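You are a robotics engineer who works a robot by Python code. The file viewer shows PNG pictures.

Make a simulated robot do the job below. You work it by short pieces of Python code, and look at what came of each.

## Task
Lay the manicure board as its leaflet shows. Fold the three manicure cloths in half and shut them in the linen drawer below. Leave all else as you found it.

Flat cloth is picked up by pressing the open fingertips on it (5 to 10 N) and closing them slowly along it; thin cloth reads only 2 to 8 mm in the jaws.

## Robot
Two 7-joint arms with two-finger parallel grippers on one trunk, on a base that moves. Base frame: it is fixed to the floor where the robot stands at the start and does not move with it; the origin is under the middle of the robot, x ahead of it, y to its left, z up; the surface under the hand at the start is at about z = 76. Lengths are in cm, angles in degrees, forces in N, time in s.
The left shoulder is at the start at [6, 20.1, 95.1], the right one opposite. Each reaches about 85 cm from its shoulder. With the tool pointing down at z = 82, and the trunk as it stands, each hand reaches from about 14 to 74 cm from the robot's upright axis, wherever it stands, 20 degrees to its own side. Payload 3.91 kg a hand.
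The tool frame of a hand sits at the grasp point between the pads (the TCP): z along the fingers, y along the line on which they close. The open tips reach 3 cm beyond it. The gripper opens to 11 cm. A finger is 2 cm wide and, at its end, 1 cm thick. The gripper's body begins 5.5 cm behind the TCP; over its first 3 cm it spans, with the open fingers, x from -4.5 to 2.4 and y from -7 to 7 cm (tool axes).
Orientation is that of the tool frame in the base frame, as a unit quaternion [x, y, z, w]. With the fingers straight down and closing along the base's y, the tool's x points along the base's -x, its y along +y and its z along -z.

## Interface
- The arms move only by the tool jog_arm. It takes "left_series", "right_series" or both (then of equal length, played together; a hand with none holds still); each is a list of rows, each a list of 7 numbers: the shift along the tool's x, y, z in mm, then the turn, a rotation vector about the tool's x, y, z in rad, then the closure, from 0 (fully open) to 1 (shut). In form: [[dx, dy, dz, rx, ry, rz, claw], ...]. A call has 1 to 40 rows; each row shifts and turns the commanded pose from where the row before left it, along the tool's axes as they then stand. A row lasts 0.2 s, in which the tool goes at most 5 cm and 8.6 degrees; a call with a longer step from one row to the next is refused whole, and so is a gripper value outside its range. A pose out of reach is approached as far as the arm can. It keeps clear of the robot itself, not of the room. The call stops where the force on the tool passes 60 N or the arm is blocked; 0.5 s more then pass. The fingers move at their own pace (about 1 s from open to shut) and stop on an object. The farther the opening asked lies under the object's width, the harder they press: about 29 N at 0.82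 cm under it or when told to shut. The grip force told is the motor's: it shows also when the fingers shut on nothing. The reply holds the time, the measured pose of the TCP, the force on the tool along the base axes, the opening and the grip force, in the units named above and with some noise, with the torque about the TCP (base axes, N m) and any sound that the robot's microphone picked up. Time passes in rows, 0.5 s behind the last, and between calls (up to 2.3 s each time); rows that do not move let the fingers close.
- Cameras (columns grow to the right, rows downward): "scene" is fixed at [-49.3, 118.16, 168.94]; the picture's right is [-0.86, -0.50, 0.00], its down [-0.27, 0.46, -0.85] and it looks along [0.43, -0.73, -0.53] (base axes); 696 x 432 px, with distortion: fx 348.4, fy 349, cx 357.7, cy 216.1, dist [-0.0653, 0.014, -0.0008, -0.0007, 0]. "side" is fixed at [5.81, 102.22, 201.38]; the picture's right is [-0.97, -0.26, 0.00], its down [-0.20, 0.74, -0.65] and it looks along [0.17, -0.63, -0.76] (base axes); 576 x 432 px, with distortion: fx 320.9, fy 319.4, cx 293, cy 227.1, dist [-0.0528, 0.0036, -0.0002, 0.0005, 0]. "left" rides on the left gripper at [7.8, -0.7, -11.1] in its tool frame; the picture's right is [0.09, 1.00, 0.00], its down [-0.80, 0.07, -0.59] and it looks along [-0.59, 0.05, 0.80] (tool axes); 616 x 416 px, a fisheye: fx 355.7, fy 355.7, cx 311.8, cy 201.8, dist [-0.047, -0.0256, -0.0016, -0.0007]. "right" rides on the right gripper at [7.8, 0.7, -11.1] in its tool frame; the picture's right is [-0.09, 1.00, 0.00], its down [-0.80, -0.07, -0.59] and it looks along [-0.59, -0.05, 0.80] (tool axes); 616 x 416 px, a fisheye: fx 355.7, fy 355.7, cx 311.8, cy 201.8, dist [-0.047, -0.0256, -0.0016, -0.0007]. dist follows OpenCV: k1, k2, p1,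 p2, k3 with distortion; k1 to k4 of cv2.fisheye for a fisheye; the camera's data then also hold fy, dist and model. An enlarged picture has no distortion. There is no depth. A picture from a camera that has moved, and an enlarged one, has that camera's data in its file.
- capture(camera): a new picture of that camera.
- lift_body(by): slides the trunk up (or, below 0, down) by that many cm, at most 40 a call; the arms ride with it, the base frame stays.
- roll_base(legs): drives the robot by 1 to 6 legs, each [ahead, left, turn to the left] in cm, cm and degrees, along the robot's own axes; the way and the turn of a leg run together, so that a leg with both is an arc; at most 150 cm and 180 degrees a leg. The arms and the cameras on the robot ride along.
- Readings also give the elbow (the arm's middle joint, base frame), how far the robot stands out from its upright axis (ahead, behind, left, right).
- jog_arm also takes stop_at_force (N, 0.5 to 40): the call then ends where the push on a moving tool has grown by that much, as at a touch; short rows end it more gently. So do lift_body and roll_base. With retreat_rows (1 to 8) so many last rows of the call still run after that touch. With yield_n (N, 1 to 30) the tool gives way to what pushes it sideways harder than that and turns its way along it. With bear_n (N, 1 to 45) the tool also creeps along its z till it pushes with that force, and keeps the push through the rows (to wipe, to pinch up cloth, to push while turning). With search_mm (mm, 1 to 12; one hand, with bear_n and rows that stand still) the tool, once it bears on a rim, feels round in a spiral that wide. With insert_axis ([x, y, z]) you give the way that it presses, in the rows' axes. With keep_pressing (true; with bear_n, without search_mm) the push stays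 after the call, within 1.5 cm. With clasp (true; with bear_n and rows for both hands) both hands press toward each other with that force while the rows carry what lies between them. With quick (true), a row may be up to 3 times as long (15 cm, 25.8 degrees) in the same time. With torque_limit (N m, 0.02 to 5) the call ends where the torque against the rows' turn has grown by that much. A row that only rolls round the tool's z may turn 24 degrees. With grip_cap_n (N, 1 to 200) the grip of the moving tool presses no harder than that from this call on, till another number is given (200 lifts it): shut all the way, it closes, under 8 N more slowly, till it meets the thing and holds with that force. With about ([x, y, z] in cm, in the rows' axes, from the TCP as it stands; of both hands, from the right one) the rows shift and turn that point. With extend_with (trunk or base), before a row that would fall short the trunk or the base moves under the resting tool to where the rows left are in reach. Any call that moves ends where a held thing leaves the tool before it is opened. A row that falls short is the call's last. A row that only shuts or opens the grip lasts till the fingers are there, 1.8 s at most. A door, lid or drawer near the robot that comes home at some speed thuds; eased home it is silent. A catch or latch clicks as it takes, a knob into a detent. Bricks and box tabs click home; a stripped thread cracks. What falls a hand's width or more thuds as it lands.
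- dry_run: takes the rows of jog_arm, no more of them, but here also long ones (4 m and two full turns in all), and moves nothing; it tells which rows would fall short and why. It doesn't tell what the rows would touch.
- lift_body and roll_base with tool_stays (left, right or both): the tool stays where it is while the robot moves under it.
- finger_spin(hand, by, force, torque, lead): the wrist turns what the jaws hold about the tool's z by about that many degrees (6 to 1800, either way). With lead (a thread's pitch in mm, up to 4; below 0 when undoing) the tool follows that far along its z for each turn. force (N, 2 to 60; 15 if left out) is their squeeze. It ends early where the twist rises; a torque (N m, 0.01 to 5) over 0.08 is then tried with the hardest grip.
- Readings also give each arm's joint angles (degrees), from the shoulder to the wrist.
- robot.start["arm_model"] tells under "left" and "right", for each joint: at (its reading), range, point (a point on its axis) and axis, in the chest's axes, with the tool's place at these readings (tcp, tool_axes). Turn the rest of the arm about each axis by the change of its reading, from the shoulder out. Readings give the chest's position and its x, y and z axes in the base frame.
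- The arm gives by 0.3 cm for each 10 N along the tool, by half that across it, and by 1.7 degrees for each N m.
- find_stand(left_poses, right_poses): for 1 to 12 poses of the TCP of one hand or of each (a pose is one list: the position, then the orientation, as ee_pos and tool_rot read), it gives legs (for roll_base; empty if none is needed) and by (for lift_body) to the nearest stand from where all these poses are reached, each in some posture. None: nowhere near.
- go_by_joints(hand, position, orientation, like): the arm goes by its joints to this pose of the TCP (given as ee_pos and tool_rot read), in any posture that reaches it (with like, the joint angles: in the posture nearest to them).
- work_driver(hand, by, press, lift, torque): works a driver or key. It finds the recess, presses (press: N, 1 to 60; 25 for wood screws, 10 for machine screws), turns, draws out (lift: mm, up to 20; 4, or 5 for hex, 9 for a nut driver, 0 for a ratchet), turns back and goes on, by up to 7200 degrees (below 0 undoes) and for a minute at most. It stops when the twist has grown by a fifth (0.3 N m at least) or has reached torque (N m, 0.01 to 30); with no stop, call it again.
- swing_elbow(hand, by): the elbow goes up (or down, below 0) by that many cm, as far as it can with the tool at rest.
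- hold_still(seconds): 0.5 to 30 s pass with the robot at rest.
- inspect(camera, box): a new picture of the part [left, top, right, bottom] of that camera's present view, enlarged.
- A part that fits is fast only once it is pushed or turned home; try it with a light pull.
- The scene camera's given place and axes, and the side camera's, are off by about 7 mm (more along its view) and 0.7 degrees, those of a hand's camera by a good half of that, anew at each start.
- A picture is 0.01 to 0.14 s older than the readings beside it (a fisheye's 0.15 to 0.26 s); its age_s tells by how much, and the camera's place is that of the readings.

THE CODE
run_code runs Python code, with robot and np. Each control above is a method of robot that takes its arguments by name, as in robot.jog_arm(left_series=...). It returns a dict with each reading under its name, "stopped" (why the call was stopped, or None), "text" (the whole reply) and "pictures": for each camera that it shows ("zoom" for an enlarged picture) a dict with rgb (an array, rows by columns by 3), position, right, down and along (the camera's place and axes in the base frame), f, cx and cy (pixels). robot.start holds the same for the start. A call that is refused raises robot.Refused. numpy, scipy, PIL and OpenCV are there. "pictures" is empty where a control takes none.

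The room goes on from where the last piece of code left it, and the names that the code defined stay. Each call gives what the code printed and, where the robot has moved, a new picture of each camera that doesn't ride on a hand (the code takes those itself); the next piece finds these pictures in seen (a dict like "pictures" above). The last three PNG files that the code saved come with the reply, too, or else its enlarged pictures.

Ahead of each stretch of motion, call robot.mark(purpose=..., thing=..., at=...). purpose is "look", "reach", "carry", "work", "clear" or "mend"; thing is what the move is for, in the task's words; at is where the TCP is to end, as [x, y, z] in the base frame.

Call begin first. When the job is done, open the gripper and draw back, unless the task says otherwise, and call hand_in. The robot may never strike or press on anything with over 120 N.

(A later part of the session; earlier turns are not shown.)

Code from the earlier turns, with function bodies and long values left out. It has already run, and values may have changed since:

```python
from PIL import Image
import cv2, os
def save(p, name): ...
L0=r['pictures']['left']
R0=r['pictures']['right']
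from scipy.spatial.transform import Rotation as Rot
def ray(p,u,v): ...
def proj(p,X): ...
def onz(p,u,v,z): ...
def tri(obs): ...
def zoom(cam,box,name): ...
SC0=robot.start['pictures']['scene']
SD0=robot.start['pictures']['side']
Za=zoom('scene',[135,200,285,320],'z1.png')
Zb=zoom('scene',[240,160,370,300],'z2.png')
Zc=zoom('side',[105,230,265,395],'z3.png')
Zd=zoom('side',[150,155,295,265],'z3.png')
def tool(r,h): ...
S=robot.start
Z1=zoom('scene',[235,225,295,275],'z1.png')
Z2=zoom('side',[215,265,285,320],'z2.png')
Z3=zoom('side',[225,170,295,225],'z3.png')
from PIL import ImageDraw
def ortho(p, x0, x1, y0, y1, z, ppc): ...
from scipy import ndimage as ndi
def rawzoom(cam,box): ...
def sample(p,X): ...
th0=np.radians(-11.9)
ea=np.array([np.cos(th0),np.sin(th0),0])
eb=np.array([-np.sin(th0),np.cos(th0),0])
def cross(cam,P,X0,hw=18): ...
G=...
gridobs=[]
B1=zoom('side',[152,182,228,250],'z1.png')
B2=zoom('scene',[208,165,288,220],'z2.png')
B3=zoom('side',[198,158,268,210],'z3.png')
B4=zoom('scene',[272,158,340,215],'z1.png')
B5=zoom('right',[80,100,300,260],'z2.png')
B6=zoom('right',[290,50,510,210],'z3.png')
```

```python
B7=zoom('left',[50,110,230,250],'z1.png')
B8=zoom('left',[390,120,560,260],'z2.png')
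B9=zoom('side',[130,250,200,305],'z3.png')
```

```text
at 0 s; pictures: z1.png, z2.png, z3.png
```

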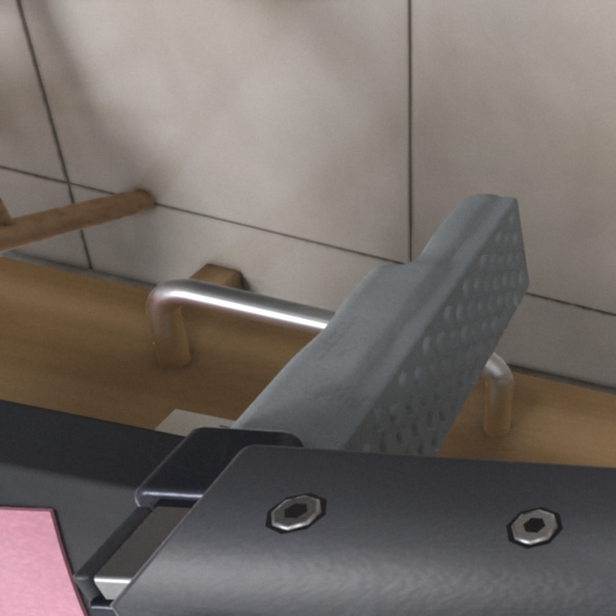

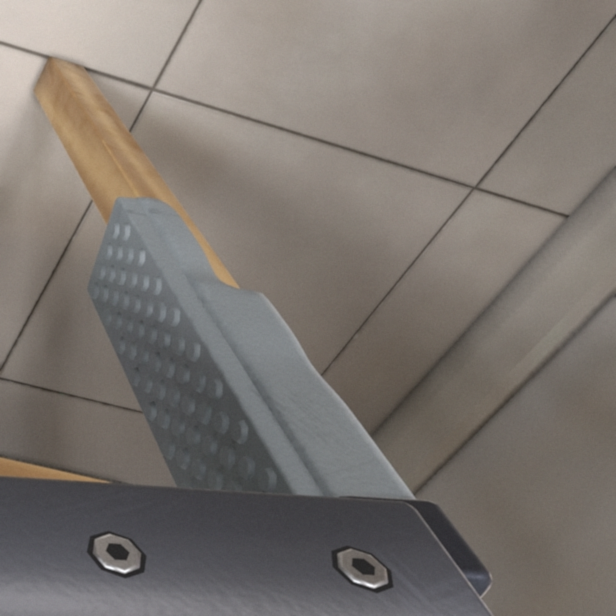

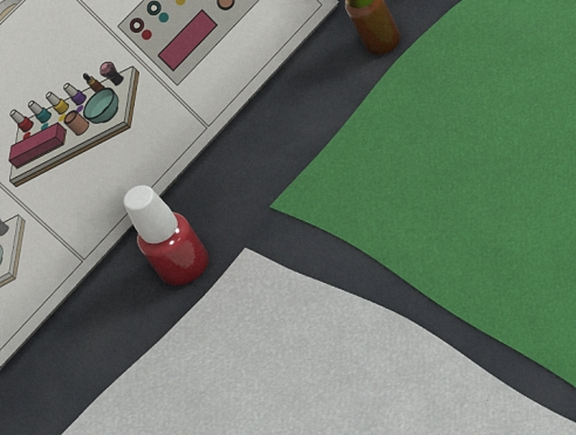

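```python
from scipy.optimize import least_squares
TL0=tool(S,'left'); TR0=tool(S,'right')
def tag(p,cam,T=None):
    p['cam']=cam; p['T']=T; return p
for p in (SC0,Za,Zb,Z1,B2,B4): tag(p,'scene')
for p in (SD0,Zc,Zd,Z2,Z3,B1,B3,B9): tag(p,'side')
for p in (R0,B5,B6): tag(p,'right',TR0)
for p in (L0,B7,B8): tag(p,'left',TL0)
for cam,z,uv,i,j in gridobs: tag(z,cam,TL0 if cam=='left' else None)
CAMS=['scene','side','left','right']
CAL={c:np.zeros(6) for c in CAMS}
def corr(p,cal=None):
    c=(cal or CAL)[p['cam']]; dt=c[:3]; rv=np.radians(c[3:6])
    if p['T'] is not None:
        dt=p['T'][1].apply(dt); rv=p['T'][1].apply(rv)
    M=Rot.from_rotvec(rv).as_matrix()
    q=dict(p); q['position']=np.array(p['position'])+dt
    for k in ('right','down','along'): q[k]=M@np.array(p[k])
    return q
for P,T,pts in ((B5,TR0,[[1,-5.5,3],[-1,-5.5,3]]),(B6,TR0,[[1,5.5,3],[-1,5.5,3]]),(B7,TL0,[[1,-5.5,3],[-1,-5.5,3]]),(B8,TL0,[[1,5.5,3],[-1,5.5,3]])):
    print(proj(P,T[0]+T[1].apply(pts)).ravel(), P['f'])
OBS={
 'w_bl':[(Za,99,218),(Zc,119,257)], 'w_br':[(Za,304,128),(B9,245,248)], 'w_fr':[(Za,400,212),(Zc,342,192)], 'w_fl':[(Za,184,322),(Zc,242,333)],
 'g_bl':[(Za,322,117),(B9,270,207)], 'g_fl':[(Za,408,204),(Zc,344,185)],
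 'p_fr':[(B4,445,393),(Z3,344,395),(B6,211,177)], 'p_fl':[(Z1,478,50),(Zd,366,395),(R0,606,127),(B7,51,509)],
 'ytop':[(B4,445,273),(Z3,326,279),(B6,108,363)],
 'rtop':[(Za,263,82),(B9,138,197)],
 'd_red':[(B1,124.5,314.5),(B2,142.5,287)],'d_teal':[(B1,169,269.5),(B2,214,258.5)],'d_yel':[(B1,212,226),(B2,282.5,231.5)],'d_pur':[(B1,253.5,184),(B2,348,205)],
 'h_red':[(B1,95,302),(B2,120.5,272.5)],'h_teal':[(B1,140,257.5),(B2,191.5,244.5)],'h_yel':[(B1,183,214.5),(B2,259,218)],'h_pur':[(B1,224.5,173),(B2,325,192)],
 'h_oil':[(B1,271,128),(B2,397,163)],'h_brush':[(B1,313.5,86),(B2,464,137)],
 'b_br':[(B1,314,48),(B2,484,109)],'b_fl':[(B1,233,404),(B2,205,376)],
 'wr_fl':[(B4,413,319),(Z3,263,296),(B5,586,309)], 'wr_fr':[(Z3,386,184),(B5,183,211)],
 't_fr':[(Z3,521,199),(R0,87,32)],
}
ZG={'cloth':['w_bl','w_br','w_fr','w_fl','g_bl','g_fl','p_fr','p_fl'],'board':[k for k in OBS if k[:2] in('d_','h_','b_')],'top':['ytop','rtop'],'tab':['wr_fl','wr_fr','t_fr']}
def W(T,x): return T[0]+T[1].apply(x)
KN=[(B5,385,237,W(TR0,[1,-5.5,3])),(B5,410,315,W(TR0,[-1,-5.5,3])),(B6,353,330,W(TR0,[1,5.5,3])),(B6,342,415,W(TR0,[-1,5.5,3])),
    (B7,516,198,W(TL0,[1,-5.5,3])),(B7,529,285,W(TL0,[-1,-5.5,3])),(B8,118,198,W(TL0,[1,5.5,3])),(B8,88,291,W(TL0,[-1,5.5,3])),
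    (Z1,243,376,W(TL0,[0,6.4,3])),(Z1,425,238,W(TL0,[0,-5.5,3])),(Z2,226,365,W(TL0,[0,6.4,3])),(Z3,298,325,W(TR0,[0,6.4,3])),(Z3,359,196,W(TR0,[0,-5.5,3])),(B4,398,290,W(TR0,[0,6.4,3]))]
def rayres(q,u,v,X):
    o,d=ray(q,u,v); w=X-o; dist=w@d; e=w-d*dist
    a=np.cross(d,[0.3,0.5,0.81]); a/=np.linalg.norm(a); b=np.cross(d,a)
    return np.array([e@a,e@b]),dist
names=list(OBS); zg=list(ZG)
def unpack(x):
    cal={c:x[6*i:6*i+6] for i,c in enumerate(CAMS)}; g=x[24:28]; zs=dict(zip(zg,x[28:28+len(zg)])); P=x[28+len(zg):].reshape(-1,3)
    return cal,g,zs,dict(zip(names,P))
def res(x,verbose=False):
    cal,g,zs,P=unpack(x); r=[]
    for c in CAMS:
        s=(0.7,0.6) if c in('scene','side') else (0.35,0.35)
        r+=list(cal[c][:3]/s[0])+list(cal[c][3:]/s[1])
    t=np.radians(g[2]); a=np.array([np.cos(t),np.sin(t),0]); b=np.array([-np.sin(t),np.cos(t),0])
    for cam,z,uv,i,j in gridobs:
        e,d=rayres(corr(z,cal),uv[0],uv[1],np.array([g[0],g[1],0])+g[3]*(i*a+j*b)); r+=list(e/0.1)
        if verbose: print('grid',cam,i,j,e)
    for n in names:
        for p,u,v in OBS[n]:
            e,d=rayres(corr(p,cal),u,v,P[n]); r+=list(e/(0.08 if p['f']>500 else 0.15))
            if verbose: print(n,p['cam'],e)
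    for k in zg:
        for n in ZG[k]: r.append((P[n][2]-zs[k])/0.08)
    r.append((zs['cloth']-zs['tab']-0.2)/0.15)
    for p,u,v,X in KN:
        e,d=rayres(corr(p,cal),u,v,X); r+=list(e/0.15)
        if verbose: print('kn',p['cam'],e)
    return np.array(r)
x0=np.r_[np.zeros(24),57,43,-12,40,76,79,84,76,np.concatenate([tri(OBS[n])[0] for n in names])]
sol=least_squares(res,x0,loss='soft_l1'); cal,g,zs,PT=unpack(sol.x)
print(cal,g,zs); res(sol.x,True); CAL.update(cal)
for n in names: print(n,PT[n])
```

```text
[364.62 248.53 392.1  330.47] 773.3
[335.46 340.24 323.48 431.31] 800.2
[517.69 205.51 529.72 296.66] 803.9
[114.57 207.5   82.89 302.6 ] 902.3
{'scene': array([ 0.48,  0.57, -0.15,  0.53,  0.01,  1.08]), 'side': array([-0.09, -0.93, -1.01,  0.37, -0.06,  0.18]), 'left': array([-0.09,  0.11, -0.11,  0.3 , -0.15,  0.42]), 'right': array([-0.1 , -0.36, -0.35,  0.07, -0.15,  0.15])} [ 57.29  44.02 -11.54  40.18] {'cloth': np.float64(75.93221781438444), 'board': np.float64(78.537827226332), 'top': np.float64(83.09771126838127), 'tab': np.float64(75.87287000454154)}
grid scene 0 0 [-0.03  0.02]
grid scene 0 -1 [-0.    0.01]
grid scene -1 0 [-0.02 -0.02]
grid scene -2 -1 [ 0. -0.]
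grid scene -2 -2 [-0.03  0.  ]
grid scene -2 -3 [ 0.02 -0.02]
grid scene -2 -4 [0.02 0.  ]
grid scene -3 -2 [0.02 0.01]
grid scene -3 -3 [-0.01 -0.02]
grid scene -3 -4 [0.01 0.01]
grid scene 1 0 [ 0.01 -0.01]
grid scene 1 -1 [-0.   -0.03]
grid side 0 0 [ 0.03 -0.02]
grid side -1 0 [-0.    0.03]
grid side -2 0 [0.01 0.04]
grid side -2 -1 [ 0.03 -0.02]
grid side -2 -2 [-0.02  0.02]
grid side -2 -3 [-0.01  0.02]
grid side -3 -1 [0.02 0.01]
grid side -3 -2 [-0.01 -0.05]
grid side -3 -3 [-0.02 -0.02]
grid side -4 -1 [0.01 0.01]
grid side -4 -2 [0.   0.02]
grid side 0 -2 [-0.02  0.01]
grid left 0 0 [ 0.01 -0.02]
grid left 0 -1 [-0.02 -0.02]
grid left 0 -2 [-0.01 -0.  ]
grid left 0 1 [-0.03  0.01]
grid left 1 0 [0.02 0.01]
grid left 1 -2 [0.04 0.01]
w_bl scene [-0.04  0.11]
w_bl side [ 0.03 -0.05]
w_br scene [ 0.05 -0.02]
w_br side [-0.04  0.01]
w_fr scene [ 0.13 -0.06]
w_fr side [-0.08  0.02]
w_fl scene [-0.12  0.17]
w_fl side [ 0.08 -0.04]
g_bl scene [ 0.04 -0.  ]
g_bl side [-0.03 -0.01]
g_fl scene [ 0.   -0.04]
g_fl side [0.   0.03]
p_fr scene [-0.06  0.06]
p_fr side [ 0.05 -0.01]
p_fr right [ 0.01 -0.02]
p_fl scene [ 0.06 -0.06]
p_fl side [-0.05  0.02]
p_fl right [-0.01 -0.09]
p_fl left [0.03 0.  ]
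ytop scene [-0.02  0.08]
ytop side [ 0.03 -0.01]
ytop right [ 0.01 -0.04]
rtop scene [ 0.01 -0.04]
rtop side [-0.    0.03]
d_red side [-0.02 -0.02]
d_red scene [0.02 0.02]
d_teal side [0.01 0.  ]
d_teal scene [-0.01  0.  ]
d_yel side [-0.    0.01]
d_yel scene [ 0.   -0.01]
d_pur side [-0.02 -0.01]
d_pur scene [0.02 0.  ]
h_red side [0.   0.01]
h_red scene [-0.   -0.01]
h_teal side [0.02 0.01]
h_teal scene [-0.02 -0.01]
h_yel side [0.   0.01]
h_yel scene [-0.   -0.01]
h_pur side [0.01 0.02]
h_pur scene [-0.01 -0.02]
h_oil side [ 0.01 -0.02]
h_oil scene [-0.02  0.03]
h_brush side [-0.   -0.02]
h_brush scene [-0.    0.02]
b_br side [-0.06 -0.01]
b_br scene [0.06 0.  ]
b_fl side [-0.  0.]
b_fl scene [ 0. -0.]
wr_fl scene [-0.04 -0.01]
wr_fl side [ 0. -0.]
wr_fl right [0.01 0.04]
wr_fr side [-0.05  0.03]
wr_fr right [ 0.04 -0.01]
t_fr side [ 0.01 -0.  ]
t_fr right [-0.04 -0.  ]
kn right [-0.07  0.05]
kn right [-0.04 -0.03]
kn right [-0.08  0.1 ]
kn right [0.03 0.05]
kn left [-0.07 -0.02]
kn left [-0.04 -0.1 ]
kn left [-0.01  0.04]
kn left [0.04 0.01]
kn scene [-0.01  0.03]
kn scene [ 0.   -0.07]
kn side [ 0.13 -0.01]
kn side [0.14 0.05]
kn side [ 0.03 -0.07]
kn scene [-0.05 -0.12]
w_bl [87.8  71.47 75.97]
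w_br [83.   47.11 75.91]
w_fr [58.72 52.15 75.89]
w_fl [63.19 76.68 75.99]
g_bl [83.04 44.3  75.92]
g_fl [58.96 50.83 75.92]
p_fr [47.89 -0.76 75.96]
p_fl [52.45 23.63 75.85]
ytop [49.73 -4.05 83.11]
rtop [85.93 48.89 83.08]
d_red [93.99 21.86 78.54]
d_teal [92.95 16.76 78.54]
d_yel [91.91 11.68 78.53]
d_pur [90.88  6.6  78.54]
h_red [96.87 21.31 78.54]
h_teal [95.82 16.21 78.54]
h_yel [94.8  11.16 78.53]
h_pur [93.78  6.06 78.53]
h_oil [92.54  0.32 78.55]
h_brush [91.38 -5.22 78.55]
b_br [93.51 -9.51 78.53]
b_fl [81.6  27.5  78.54]
wr_fl [56.07 -7.85 75.9 ]
wr_fr [ 51.28 -20.44  75.88]
t_fr [ 41.64 -21.58  75.87]
at 0 s; pictures: none, as the robot has not moved
```

```python
TH=np.radians(-11.54); EA=np.array([np.cos(TH),np.sin(TH),0]); EB=np.array([-np.sin(TH),np.cos(TH),0]); EZ=np.array([0,0,1.])
MT=np.stack([EA,EB,EZ],1)
def toT(X): return np.asarray(X)@MT
def frT(x): return np.asarray(x,float)@MT.T
for n in names: print(n,toT(PT[n]))
def zoomc(cam,box,name=None):
    r=robot.inspect(camera=cam,box=[int(round(b)) for b in box]); p=r['pictures']['zoom']
    tag(p,cam,None if cam in('scene','side') else tool(LAST,cam))
    if name: save(p,name)
    return p
LAST=S
def orthoT(p,a0,a1,b0,b1,z,ppc,grid=None):
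    q=corr(p); H=int((a1-a0)*ppc); Wd=int((b1-b0)*ppc)
    A=a1-(np.arange(H)+0.5)/ppc; B=b1-(np.arange(Wd)+0.5)/ppc
    X=frT(np.stack(list(np.meshgrid(A,B,indexing='ij'))+[np.full((H,Wd),z)],-1))
    uv=proj(q,X).astype(np.float32)
    im=cv2.remap(np.asarray(p['rgb']).astype(np.uint8),uv[...,0],uv[...,1],cv2.INTER_CUBIC)
    im=Image.fromarray(im)
    if grid:
        d=ImageDraw.Draw(im,'RGBA')
        for a in np.arange(np.ceil(a0/grid)*grid,a1,grid):
            y=(a1-a)*ppc; d.line([(0,y),(Wd,y)],fill=(0,255,255,70)); d.text((2,y-10),'%g'%a,fill=(255,255,0,255))
        for b in np.arange(np.ceil(b0/grid)*grid,b1,grid):
            x=(b1-b)*ppc; d.line([(x,0),(x,H)],fill=(0,255,255,70)); d.text((x+2,2),'%g'%b,fill=(255,255,0,255))
    return im
orthoT(B1,72,96,6,46,78.54,30,2).save('o1.png')
orthoT(SD0,35,105,-20,100,75.9,10,5).save('o2.png')
```

```text
w_bl [71.73 87.59 75.97]
w_br [71.9  62.77 75.91]
w_fr [47.1  62.84 75.89]
w_fl [46.58 87.77 75.99]
g_bl [72.5  60.02 75.92]
g_fl [47.6  61.59 75.92]
p_fr [47.08  8.84 75.96]
p_fl [46.66 33.64 75.85]
ytop [49.54  5.98 83.11]
rtop [74.41 65.09 83.08]
d_red [87.72 40.23 78.54]
d_teal [87.72 35.02 78.54]
d_yel [87.71 29.83 78.53]
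d_pur [87.72 24.65 78.54]
h_red [90.65 40.26 78.54]
h_teal [90.63 35.05 78.54]
h_yel [90.65 29.89 78.53]
h_pur [90.67 24.7  78.53]
h_oil [90.6  18.83 78.55]
h_brush [90.58 13.16 78.55]
b_br [93.52  9.39 78.53]
b_fl [74.45 43.27 78.54]
wr_fl [56.51  3.53 75.9 ]
wr_fr [54.33 -9.77 75.88]
t_fr [ 45.11 -12.81  75.87]
at 0 s; pictures: o1.png, o2.png
```

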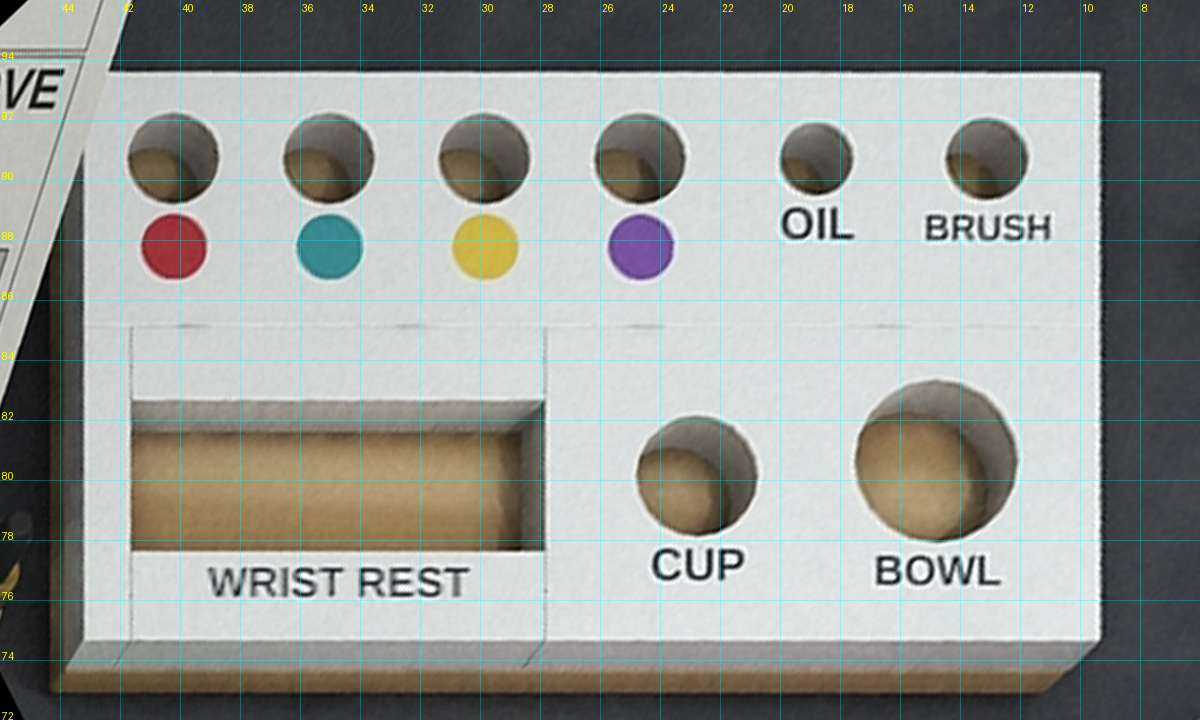

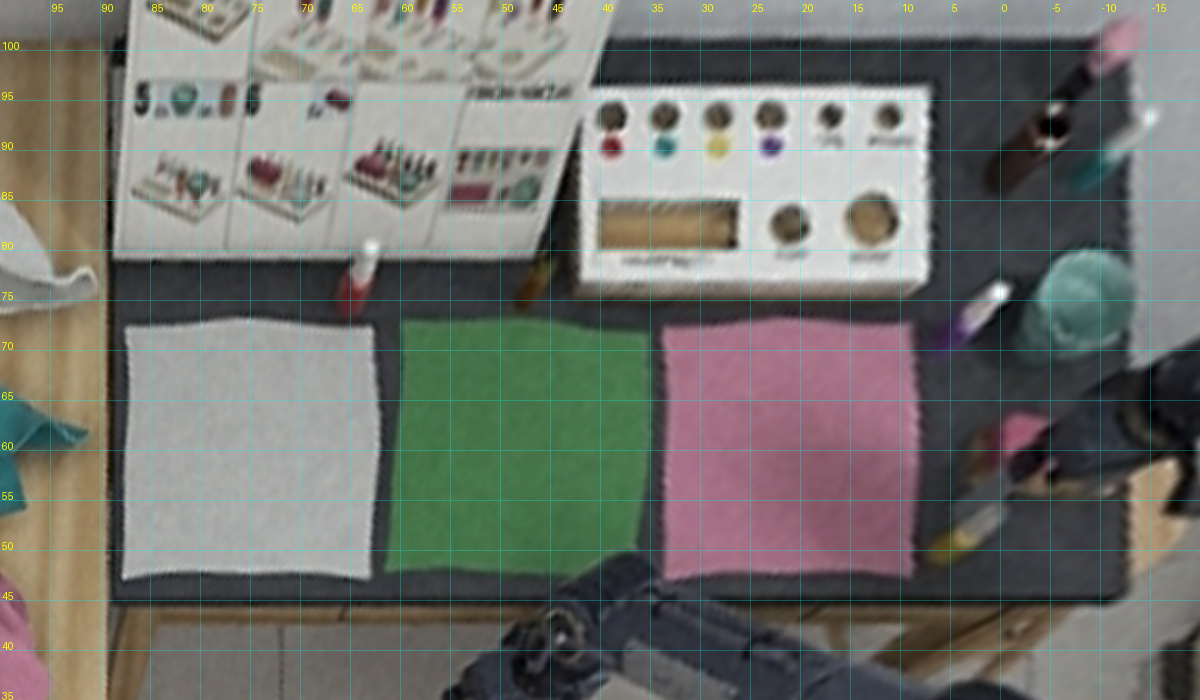

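```python
C1=zoomc('scene',[330,225,460,390],'z1.png')
C2=zoomc('side',[290,195,410,350],'z2.png')
C3=zoomc('scene',[160,200,370,380],'z3.png')
```

```text
at 0 s; pictures: z1.png, z2.png, z3.png
```

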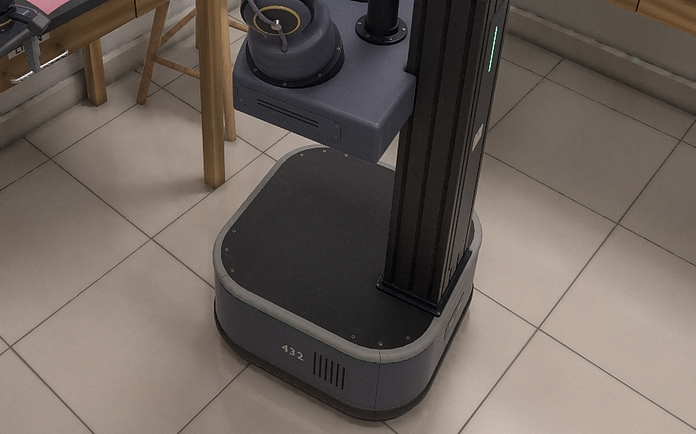

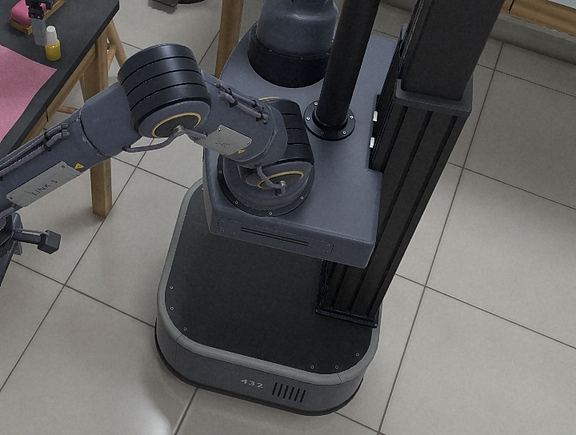

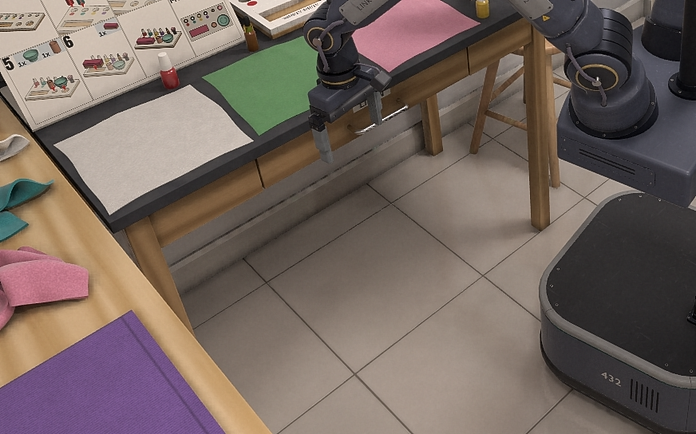

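```python
def T3(*obs,table=True):
    X,e=tri([(corr(p),u,v) for p,u,v in obs]); return (toT(X) if table else X),e
def Z_(p,u,v,z): return toT(onz(corr(p),u,v,z))
def onA(p,u,v,a):
    o,d=ray(corr(p),u,v); o=toT(o); d=toT(d); return o+d*(a-o[0])/d[0]
print('plate rear-left top',T3((C1,379,127),(C2,374,243),table=False))
print('plate rear-left bot',T3((C1,377,163),(C2,366,268),table=False))
print('plate front-left bot',T3((C1,234,110),(C2,210,232),table=False))
print('plate front-left top',T3((C1,234,80),(C2,211,207),table=False))
print('base screw',T3((C1,233,270),(C2,185,330),table=False),T3((C1,235,232),(C2,171,288),table=False),T3((C1,408,338),(C2,358,355),table=False))
print('base front rim', onz(corr(C2),160,290,21), onz(corr(C2),188,195,21), onz(corr(C1),250,195,21))
print('leg FR',Z_(C1,214,188,0),Z_(C1,225,180,0),'BR',Z_(C1,97,106,0),'FL',Z_(B8,50,58,0))
print('handle mounts',T3((Z1,514,153),(B7,172,357)),T3((Z1,335,250),(B7,497,428)))
print('handle bends',T3((Z1,538,180),(B7,165,296)),T3((Z1,364,270),(B7,499,372)))
print('drawer gaps',onA(Za,403,243,46.5),onA(Za,416,284,46.5),onA(Zb,374,187,46.5),onA(Zb,377,222,46.5))
LF1=zoomc('side',[40,195,180,325]); LF2=zoomc('scene',[95,155,225,260])
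print('leaflet',T3((LF1,356,27),(LF2,494,26)),T3((LF1,67,270),(LF2,93,148)),T3((LF1,503,187),(LF2,603,256)),T3((LF1,276,424),(LF2,238,410)))
D1=zoomc('side',[148,235,178,262],'z1.png'); D2=zoomc('scene',[200,190,236,220],'z2.png')
D3=zoomc('side',[200,162,236,192],'z3.png')
```

```text
plate rear-left top (array([-12.47,  22.56,  78.01]), [0.04, 0.04])
plate rear-left bot (array([-12.76,  22.98,  71.05]), [0.1, 0.1])
plate front-left bot (array([13.35, 22.37, 69.69]), [0.06, 0.06])
plate front-left top (array([13.94, 21.05, 75.06]), [0.22, 0.22])
base screw (array([15.99, 20.  , 25.38]), [0.15, 0.15]) (array([21.21, 10.91, 24.48]), [0.11, 0.11]) (array([-19.54,  16.15,  25.34]), [0.06, 0.06])
base front rim [23.81 10.34 21.  ] [ 23.37 -15.77  21.  ] [25.64 -2.51 21.  ]
leg FR [47.87 -7.62  0.  ] [ 47.76 -11.55   0.  ] BR [95.09 -7.61  0.  ] FL [47.35 83.1   0.  ]
handle mounts (array([49.28, 30.67, 65.85]), [0.04, 0.04]) (array([47.64, 43.79, 67.46]), [0.17, 0.17])
handle bends (array([45.73, 31.48, 66.36]), [0.2, 0.2]) (array([44.93, 43.7 , 67.42]), [0.06, 0.06])
drawer gaps [46.5  63.76 71.83] [46.5  63.58 65.13] [46.5  13.59 71.93] [46.5  13.61 64.88]
leaflet (array([ 92.86,  47.01, 102.53]), [0.13, 0.13]) (array([ 93.63,  88.79, 102.15]), [0.02, 0.02]) (array([76.67, 47.72, 77.12]), [0.09, 0.09]) (array([78.24, 88.64, 76.41]), [0.02, 0.02])
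at 0 s; pictures: z1.png, z2.png, z3.png
```

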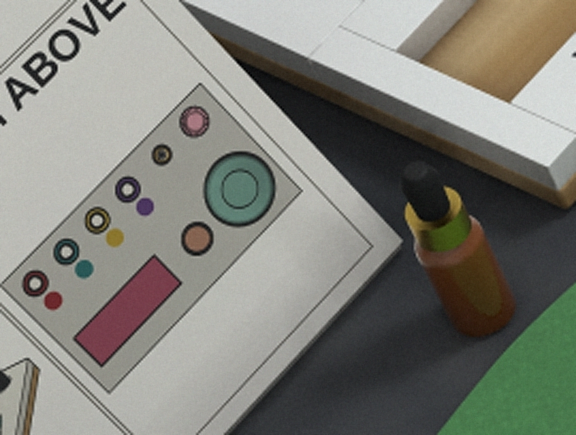

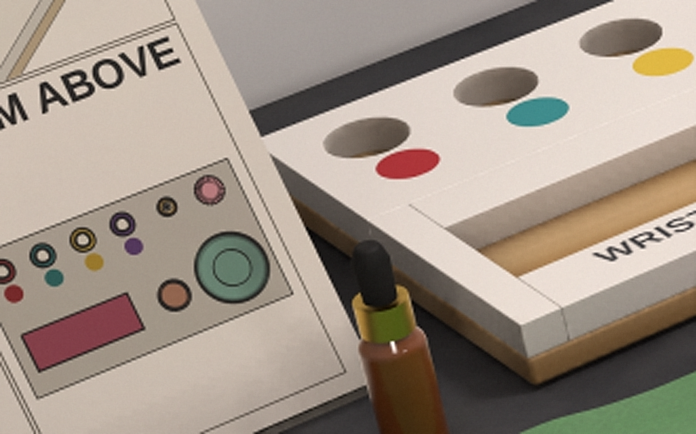

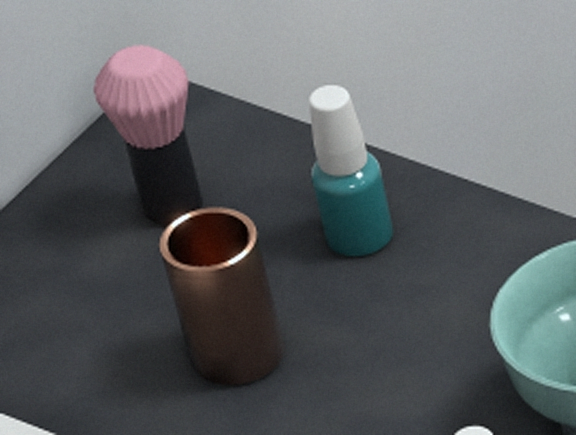

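```python
def inTool(T,X): return T[1].inv().apply(X-T[0])
for n,obs in dict(hb=[(Z1,262,236),(Z2,251,281)],ht=[(Z1,260,202),(Z2,254,254)],hf=[(Z1,184,169),(Z2,163,238)],
   scr=[(Z1,193,249),(Z2,191,303)],scr2=[(Z1,212,256),(Z2,211,308)],camc=[(Z1,448,80),(Z2,404,133)],sho=[(Z1,222,335),(Z2,197,343)]).items():
    X,e=T3(*obs,table=False); print(n,inTool(TL0,X),e)
# wrist cap of the left arm
print('cap',inTool(TL0,T3((Zb,177,179),(Z2,208,99),table=False)[0]))
print('oil top',T3((D1,420,172),(D2,372,246)),'collar',T3((D1,431,205),(D2,381,299)))
print('teal top',Z_(D3,329,97,83.1),'purple top',Z_(B3,272,289,83.1),Z_(Z3,60,180,83.1))
print('cup rim',T3((D3,209,238),(B4,178,102)),'brush top',T3((D3,140,60),(B4,182,34)))
def drawcirc(p,circs,name,scale=2):
    im=Image.fromarray(np.asarray(p['rgb']).astype(np.uint8)); im=im.resize((im.width*scale,im.height*scale),Image.LANCZOS); d=ImageDraw.Draw(im)
    t=np.linspace(0,2*np.pi,48)
    for a,b,z,r in circs:
        uv=(proj(corr(p),frT(np.stack([a+r*np.cos(t),b+r*np.sin(t),z+0*t],1)))+0.5)*scale
        d.line([tuple(x) for x in uv],fill=(255,255,0),width=1)
    im.save(name); return im
def polish(a,b,z0=75.9): return [(a,b,z0,1.3),(a,b,z0+3.3,1.35),(a,b,z0+4.1,0.95),(a,b,z0+7.2,0.7)]
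Y1=zoomc('scene',[305,185,331,211]); 
drawcirc(Y1,polish(49.54,5.98),'o1.png',1)
drawcirc(B6,polish(49.54,5.98),'o2.png',1)
```

```text
hb [ 2.05  5.39 -5.34] [0.0, 0.0]
ht [ 2.12  4.95 -7.11] [0.2, 0.2]
hf [-2.5   5.2  -7.17] [0.04, 0.04]
scr [-0.63  7.04 -4.65] [0.04, 0.04]
scr2 [ 0.44  6.99 -4.64] [0.0, 0.0]
camc [  8.51  -0.87 -12.38] [0.03, 0.03]
sho [-1.28  6.31  1.28] [0.18, 0.18]
cap [  1.11   3.87 -19.89]
oil top (array([74.27, 47.69, 83.8 ]), [0.02, 0.02]) collar (array([74.82, 47.58, 81.48]), [0.02, 0.02])
teal top [86.51 -8.03 83.1 ] purple top [70.18  6.   83.1 ] [70.09  6.05 83.1 ]
cup rim (array([86.45,  0.49, 82.28]), [0.05, 0.05]) brush top (array([94.38, -6.07, 83.47]), [0.08, 0.08])
at 0 s; pictures: o1.png, o2.png
```

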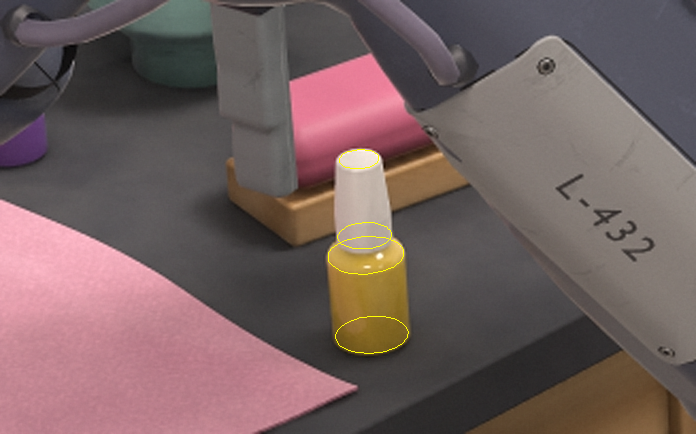

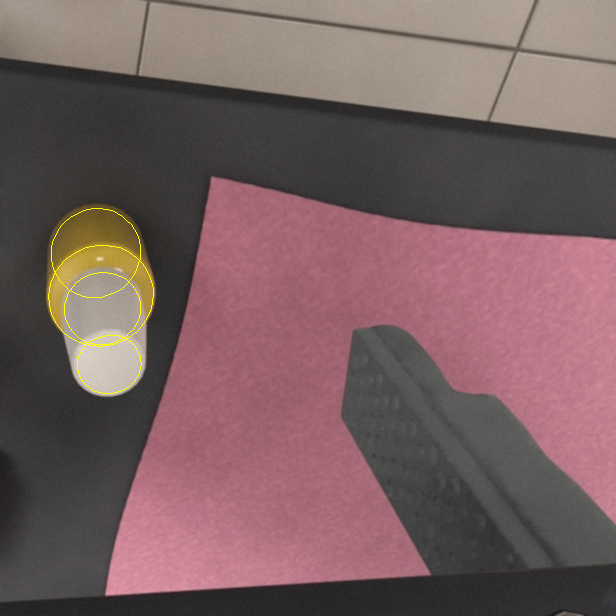

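```python
def fitcirc(p,pts,z):
    Q=np.array([Z_(p,u,v,z)[:2] for u,v in pts]); A=np.c_[2*Q,np.ones(len(Q))]; s=np.linalg.lstsq(A,(Q**2).sum(1),rcond=None)[0]
    return np.array([s[0],s[1],np.sqrt(s[2]+s[0]**2+s[1]**2)])
E1=zoomc('side',[226,172,256,198],'z1.png')
drawcirc(D3,[(86.45,0.49,82.28,1.87),(86.45,0.49,75.9,1.87),(94.38,-6.07,75.9,1.23),(94.38,-6.07,80.1,1.23),(94.38,-6.07,82.2,1.85),(94.38,-6.07,83.47,1.0)]+polish(86.51,-8.03),'o1.png',2)
for z in (80,80.5,81,81.5): print(z,fitcirc(B3,[(283,222),(351,168),(419,205),(352,259),(305,184),(403,180),(401,243),(303,252)],z))
print('foot',fitcirc(B3,[(326,283),(345,297),(362,299),(385,291),(396,276)],75.9), 'foot scene',fitcirc(B4,[(327,228),(337,235),(355,237),(372,234)],75.9))
print('rest base', Z_(Z3,211,272,75.9),Z_(Z3,263,296,75.9),Z_(Z3,386,184,75.9), T3((Y1,291,211),(Z3,259,279)),T3((Y1,227,163),(Z3,209,254)))
```

```text
80 [71.76 -5.11  4.65]
80.5 [71.4  -4.67  4.63]
81 [71.04 -4.23  4.61]
81.5 [70.68 -3.79  4.59]
foot [70.73 -3.78  2.45] foot scene [70.71 -3.28  2.25]
rest base [60.88  3.19 75.9 ] [56.5   3.53 75.9 ] [54.36 -9.82 75.9 ] (array([56.89,  3.25, 77.09]), [0.03, 0.03]) (array([60.99,  2.91, 77.4 ]), [0.05, 0.05])
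at 0 s; pictures: z1.png, o1.png
```

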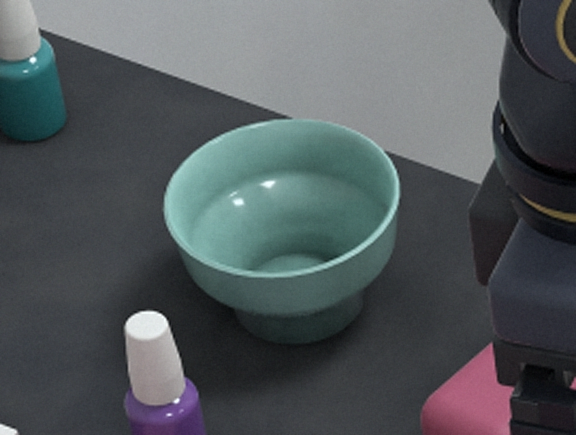

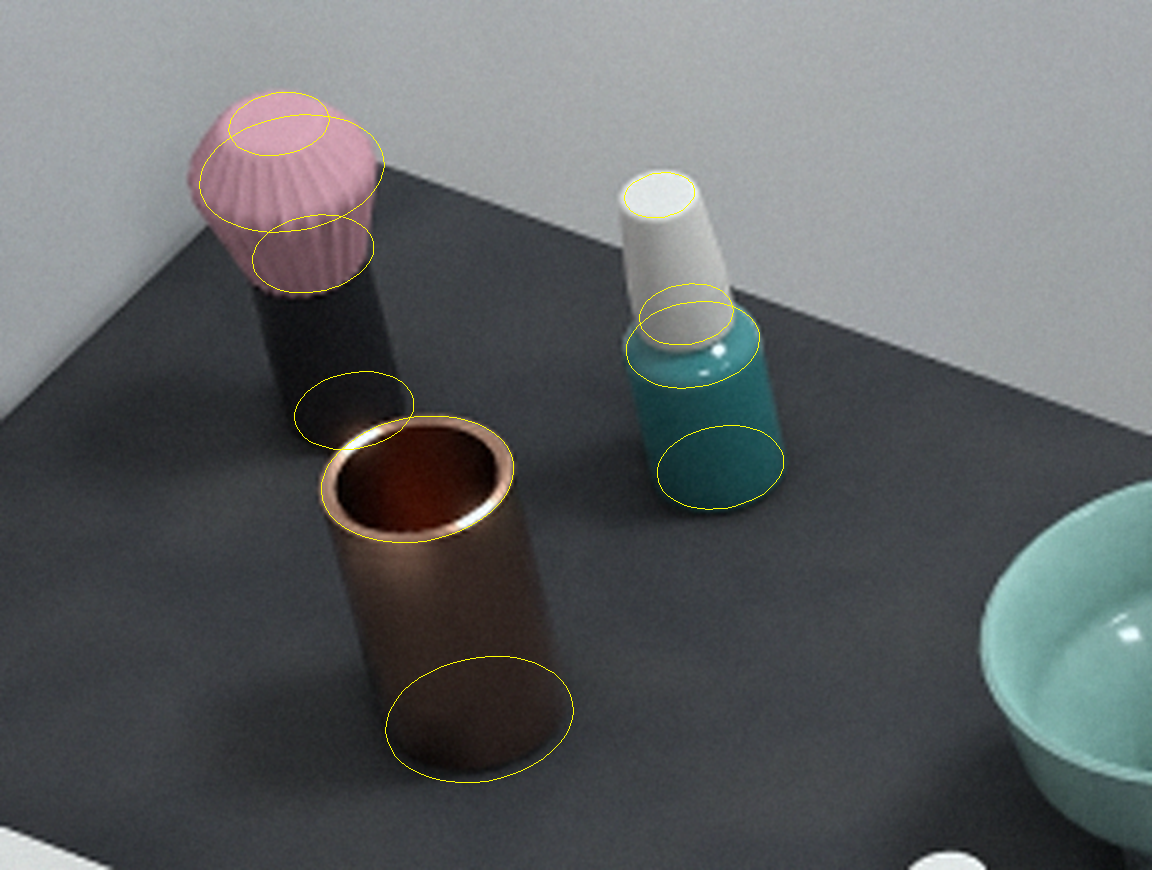

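```python
from scipy.spatial.transform import Slerp
R0q=Rot.from_quat([0,1,0,0])
def ori(yaw=0,tilt=0,roll=0):
    return Rot.from_euler('z',TH+np.radians(yaw))*Rot.from_euler('y',-np.radians(tilt))*Rot.from_euler('x',np.radians(roll))*R0q
def rows_from(p0,R0,poses):
    rows=[]; p,R=np.array(p0,float),R0
    for q,Q,c in poses:
        d=R.inv().apply(np.array(q)-p)*10; rv=(R.inv()*Q).as_rotvec()
        rows.append([float(x) for x in d]+[float(x) for x in rv]+[float(np.clip(c,0,1))]); p,R=np.array(q,float),Q
    return rows
def tipTCP(tipT,R,d=3.0): return frT(tipT)-R.apply([0,0,d])
def virt(stand,lift):
    # map a world pose into the present robot's frame as if it stood at 'stand' (table axes, heading offset)
    cur=np.array(LAST['robot x, y, heading']); P=frT([stand[0],stand[1],0]); dR=Rot.from_euler('z',np.radians(cur[2])-TH-np.radians(stand[2]))
    return lambda p,R:(dR.apply(p-P)+np.array([cur[0],cur[1],-lift]),dR*R)
def test(h,stand,lift,seq):
    f=virt(stand,lift); p0,Rr=tool(LAST,h)
    poses=[f(tipTCP(t,ori(y,tl)),ori(y,tl))+(0.5,) for t,y,tl in seq]
    r=robot.dry_run(**{h+'_series':rows_from(p0,Rr,poses)}); return r['text']
seqR=[([86.5,-8,88],-15,15),([86.5,-8,80],-15,15),([86.5,-8,89],-15,15),([90.65,35,89],10,15),([90.65,35,81],10,15),([90.65,35,89],10,15),([70,6,88],0,15),([70,6,80],0,15),([90.65,24.7,89],5,15),([49.5,6,88],0,15),([49.5,6,80],0,15),([90.65,30,89],5,15),([94.4,-6,87],-15,15),([94.4,-6,78.5],-15,15)]
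for st in ((24,30,0),(22,32,0),(20,32,0)):
    print(st,test('right',st,8,seqR))
```

```text
(24, 30, 0) right hand would fall short: row 10, 11 (row 10: the arm would meet the robot's body; short by 1.7 cm and 0.0 degrees; another posture of the arm reaches the last pose; with extend_with the robot looks for a place from which the rows are in reach)
(22, 32, 0) every row is in reach
(20, 32, 0) every row is in reach
at 0 s; pictures: scene, side
```

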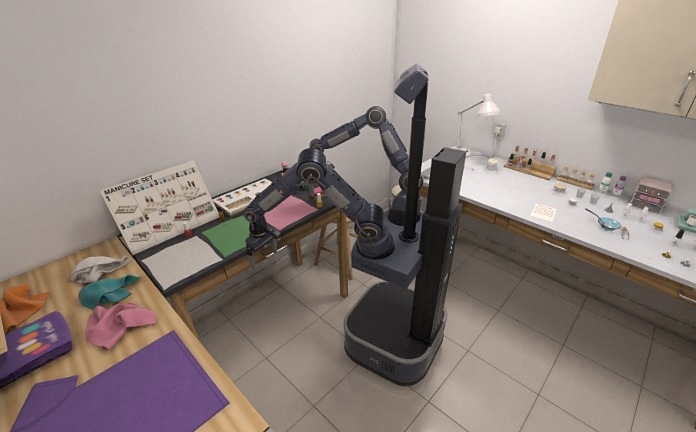

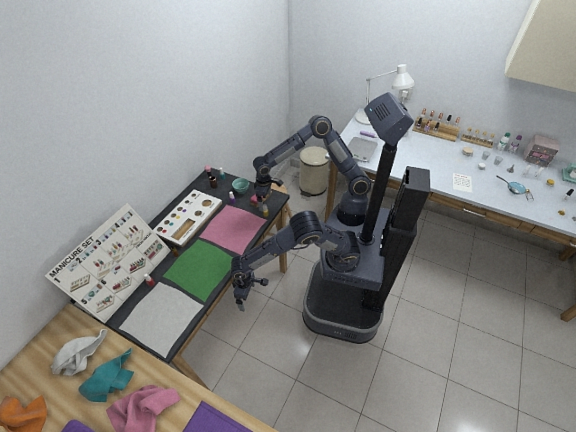

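```python
seqR2=[([94.4,-6,87],-15,15),([94.4,-6,78.3],-15,15),([94.4,-6,88],-15,15),([90.6,13.2,88],0,15),([90.6,13.2,79.3],0,15),([90.6,13.2,88],0,15),([70.7,-3.8,88],0,0),([70.7,-3.8,79.5],0,0),([80.6,14.8,87],0,0),([80.6,14.8,80.5],0,0),([80.6,14.8,87],0,0),([86.5,.5,86],75,0),([86.5,.5,79],75,0),([80.15,22.8,90],90,0),([80.15,22.8,80],90,0),([80.15,22.8,88],90,0),([57.6,-3.4,86],81,0),([57.6,-3.4,78],81,0),([57.6,-3.4,84],81,0),([80.15,34.75,86],90,0),([80.15,34.75,79],90,0)]
seqL=[([74.4,65.1,88],0,15),([74.4,65.1,80],0,15),([74.4,65.1,88],0,15),([78,40.3,88],0,15),([90.65,40.3,87],0,15),([90.65,40.3,81],0,15),([90.65,40.3,87],0,15),([74.5,47.6,87],0,15),([74.5,47.6,78.8],0,15),([74.5,47.6,86],0,15),([80,19,86],-10,15),([90.6,18.8,86],-10,15),([90.6,18.8,79.8],-10,15)]
for st in ((22,31,0),(22,29,0)):
    print(st,test('right',st,7,seqR)); print(test('right',st,7,seqR2)); print(test('left',st,7,seqL))
```

```text
(22, 31, 0) every row is in reach
every row is in reach
left hand would fall short: row 11, 12, 13 (row 11: the arm would meet the other arm; short by 16.8 cm and 6.0 degrees; no clear posture reaches the last pose from here; it does with the base 0.0 cm ahead and -10.0 to the left; with extend_with the robot looks for a place from which the rows are in reach)
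(22, 29, 0) right hand would fall short: row 11 (row 11: joint 4 at its end (1 is at the shoulder); short by 1.1 cm and 0.0 degrees; another posture of the arm reaches the last pose; with extend_with the robot looks for a place from which the rows are in reach)
every row is in reach
left hand would fall short: row 11, 12, 13 (row 11: the arm would meet the other arm; short by 14.6 cm and 5.0 degrees; no clear posture reaches the last pose from here; it does with the base 0.0 cm ahead and -10.0 to the left; with extend_with the robot looks for a place from which the rows are in reach)
at 0 s; pictures: scene, side
```

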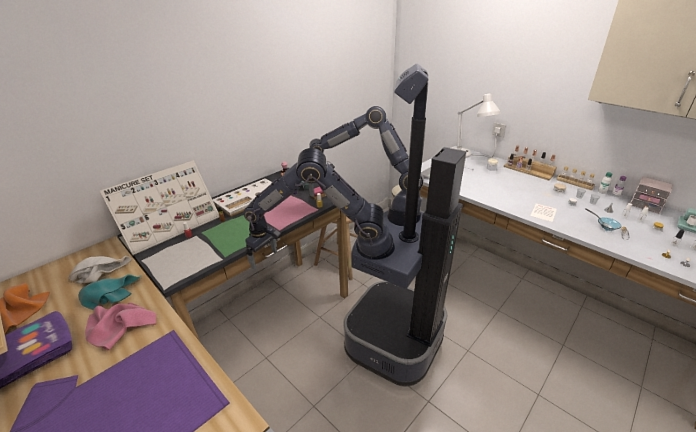

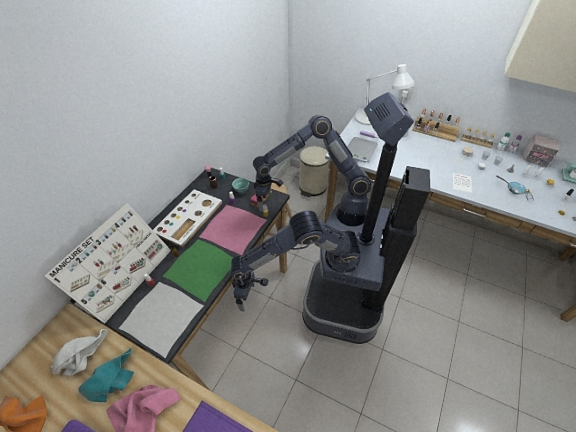

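```python
def leg_to(a,b,hd=0):
    cur=np.array(LAST['robot x, y, heading']); P=frT([a,b,0])[:2]-cur[:2]; dth=TH+np.radians(hd)-np.radians(cur[2]); m=np.radians(cur[2])+dth/2
    v=np.array([np.cos(m)*P[0]+np.sin(m)*P[1],-np.sin(m)*P[0]+np.cos(m)*P[1]])/np.sinc(dth/2/np.pi)
    return [float(v[0]),float(v[1]),float(np.degrees(dth))]
def tipof(r,h):
    p,R=tool(r,h); return toT(p+R.apply([0,0,3]))
def rep(r,hands=('left','right')):
    global LAST
    LAST=r
    print('t',r['clock'],'stopped',r['stopped'],'base',toT(list(r['robot x, y, heading'][:2])+[0])[:2],round(r['robot x, y, heading'][2]-np.degrees(TH),2),'chest z',r['chest position'][2])
    for h in hands:
        print(' ',h,'tip',tipof(r,h),'F',toT(r[h+'_ft_force']),'w',r[h+'_gripper_width'],'g',r[h+'_grasp_force'],'q',r[h+'_joint angles'],'elbow',toT(r[h+'_elbow']))
    extra=[l for l in r['text'].split('\n') if not any(l.startswith(k) for k in ('clock','left_','right_','trunk travel','robot x','stands out','chest '))]
    if extra: print('  >>',' | '.join(extra))
    return r
robot.mark(purpose='reach',thing='teal polish',at=[float(x) for x in frT([71.3,26.8,94.7])])
rep(robot.lift_body(by=7))
lg=leg_to(21.5,32); print(lg)
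rep(robot.roll_base(legs=[lg]))
```

```text
t 1.4 stopped None base [-0.3   0.22] 11.54 chest z 102.0
  left tip [31.76 52.12 84.84] F [ 0.02 -0.1  -0.1 ] w 10.99 g 0.1 q [25.3, 25.2, -7.0, 96.1, -18.4, 49.6, -20.5] elbow [ 11.33  39.47 128.7 ]
  right tip [49.47  5.06 91.63] F [ 0.22 -0.06  0.2 ] w 10.99 g 0.0 q [-17.2, 41.0, 9.5, 85.5, -27.0, 65.5, 38.7] elbow [ 31.19 -16.8  128.2 ]
[24.927197130025604, 29.472705112839066, -11.54]
t 3.9 stopped None base [22.02 31.75] -0.06 chest z 102.0
  left tip [63.35 76.09 84.99] F [-0.24  0.16 -0.1 ] w 10.99 g 0.1 q [25.2, 24.9, -7.0, 96.3, -18.5, 49.6, -20.4] elbow [ 40.76  67.82 128.7 ]
  right tip [71.13 26.38 91.75] F [ 0.31 -0.04  0.1 ] w 10.99 g 0.1 q [-17.1, 40.8, 9.6, 85.7, -27.0, 65.5, 38.7] elbow [ 48.74   8.73 128.3 ]
at 4 s; pictures: scene, side
```

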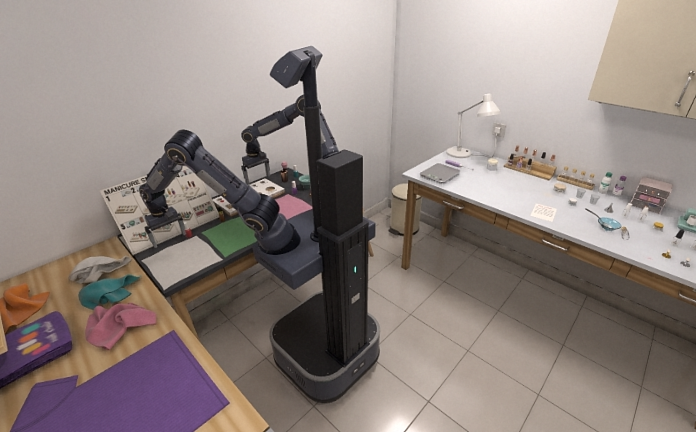

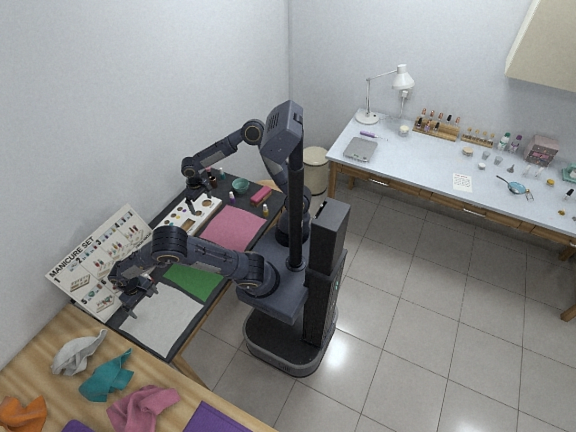

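```python
def cap(cam,name=None):
    r=robot.capture(camera=cam); p=r['pictures'][cam]; tag(p,cam,None if cam in('scene','side') else tool(LAST,cam))
    if name: save(p,name)
    return p
def marks(p,pts,name,scale=2,circs=()):
    im=drawcirc(p,circs,name,scale); d=ImageDraw.Draw(im)
    for X in pts:
        u,v=(proj(corr(p),X)+0.5)*scale; d.line([(u-6,v),(u+6,v)],fill=(0,255,255)); d.line([(u,v-6),(u,v+6)],fill=(0,255,255))
    im.save(name)
R1=cap('right'); L1=cap('left')
marks(R1,list(PT.values()),'o1.png'); marks(L1,list(PT.values()),'o2.png')
F1=zoomc('scene',[265,155,325,200],'z3.png')
print(R1['position'],W(tool(LAST,'right'),[7.8,0.7,-11.1]))
```

```text
[ 67.48  13.93 105.85] [ 67.51  13.91 105.86]
at 4 s; pictures: o1.png, o2.png, z3.png
```

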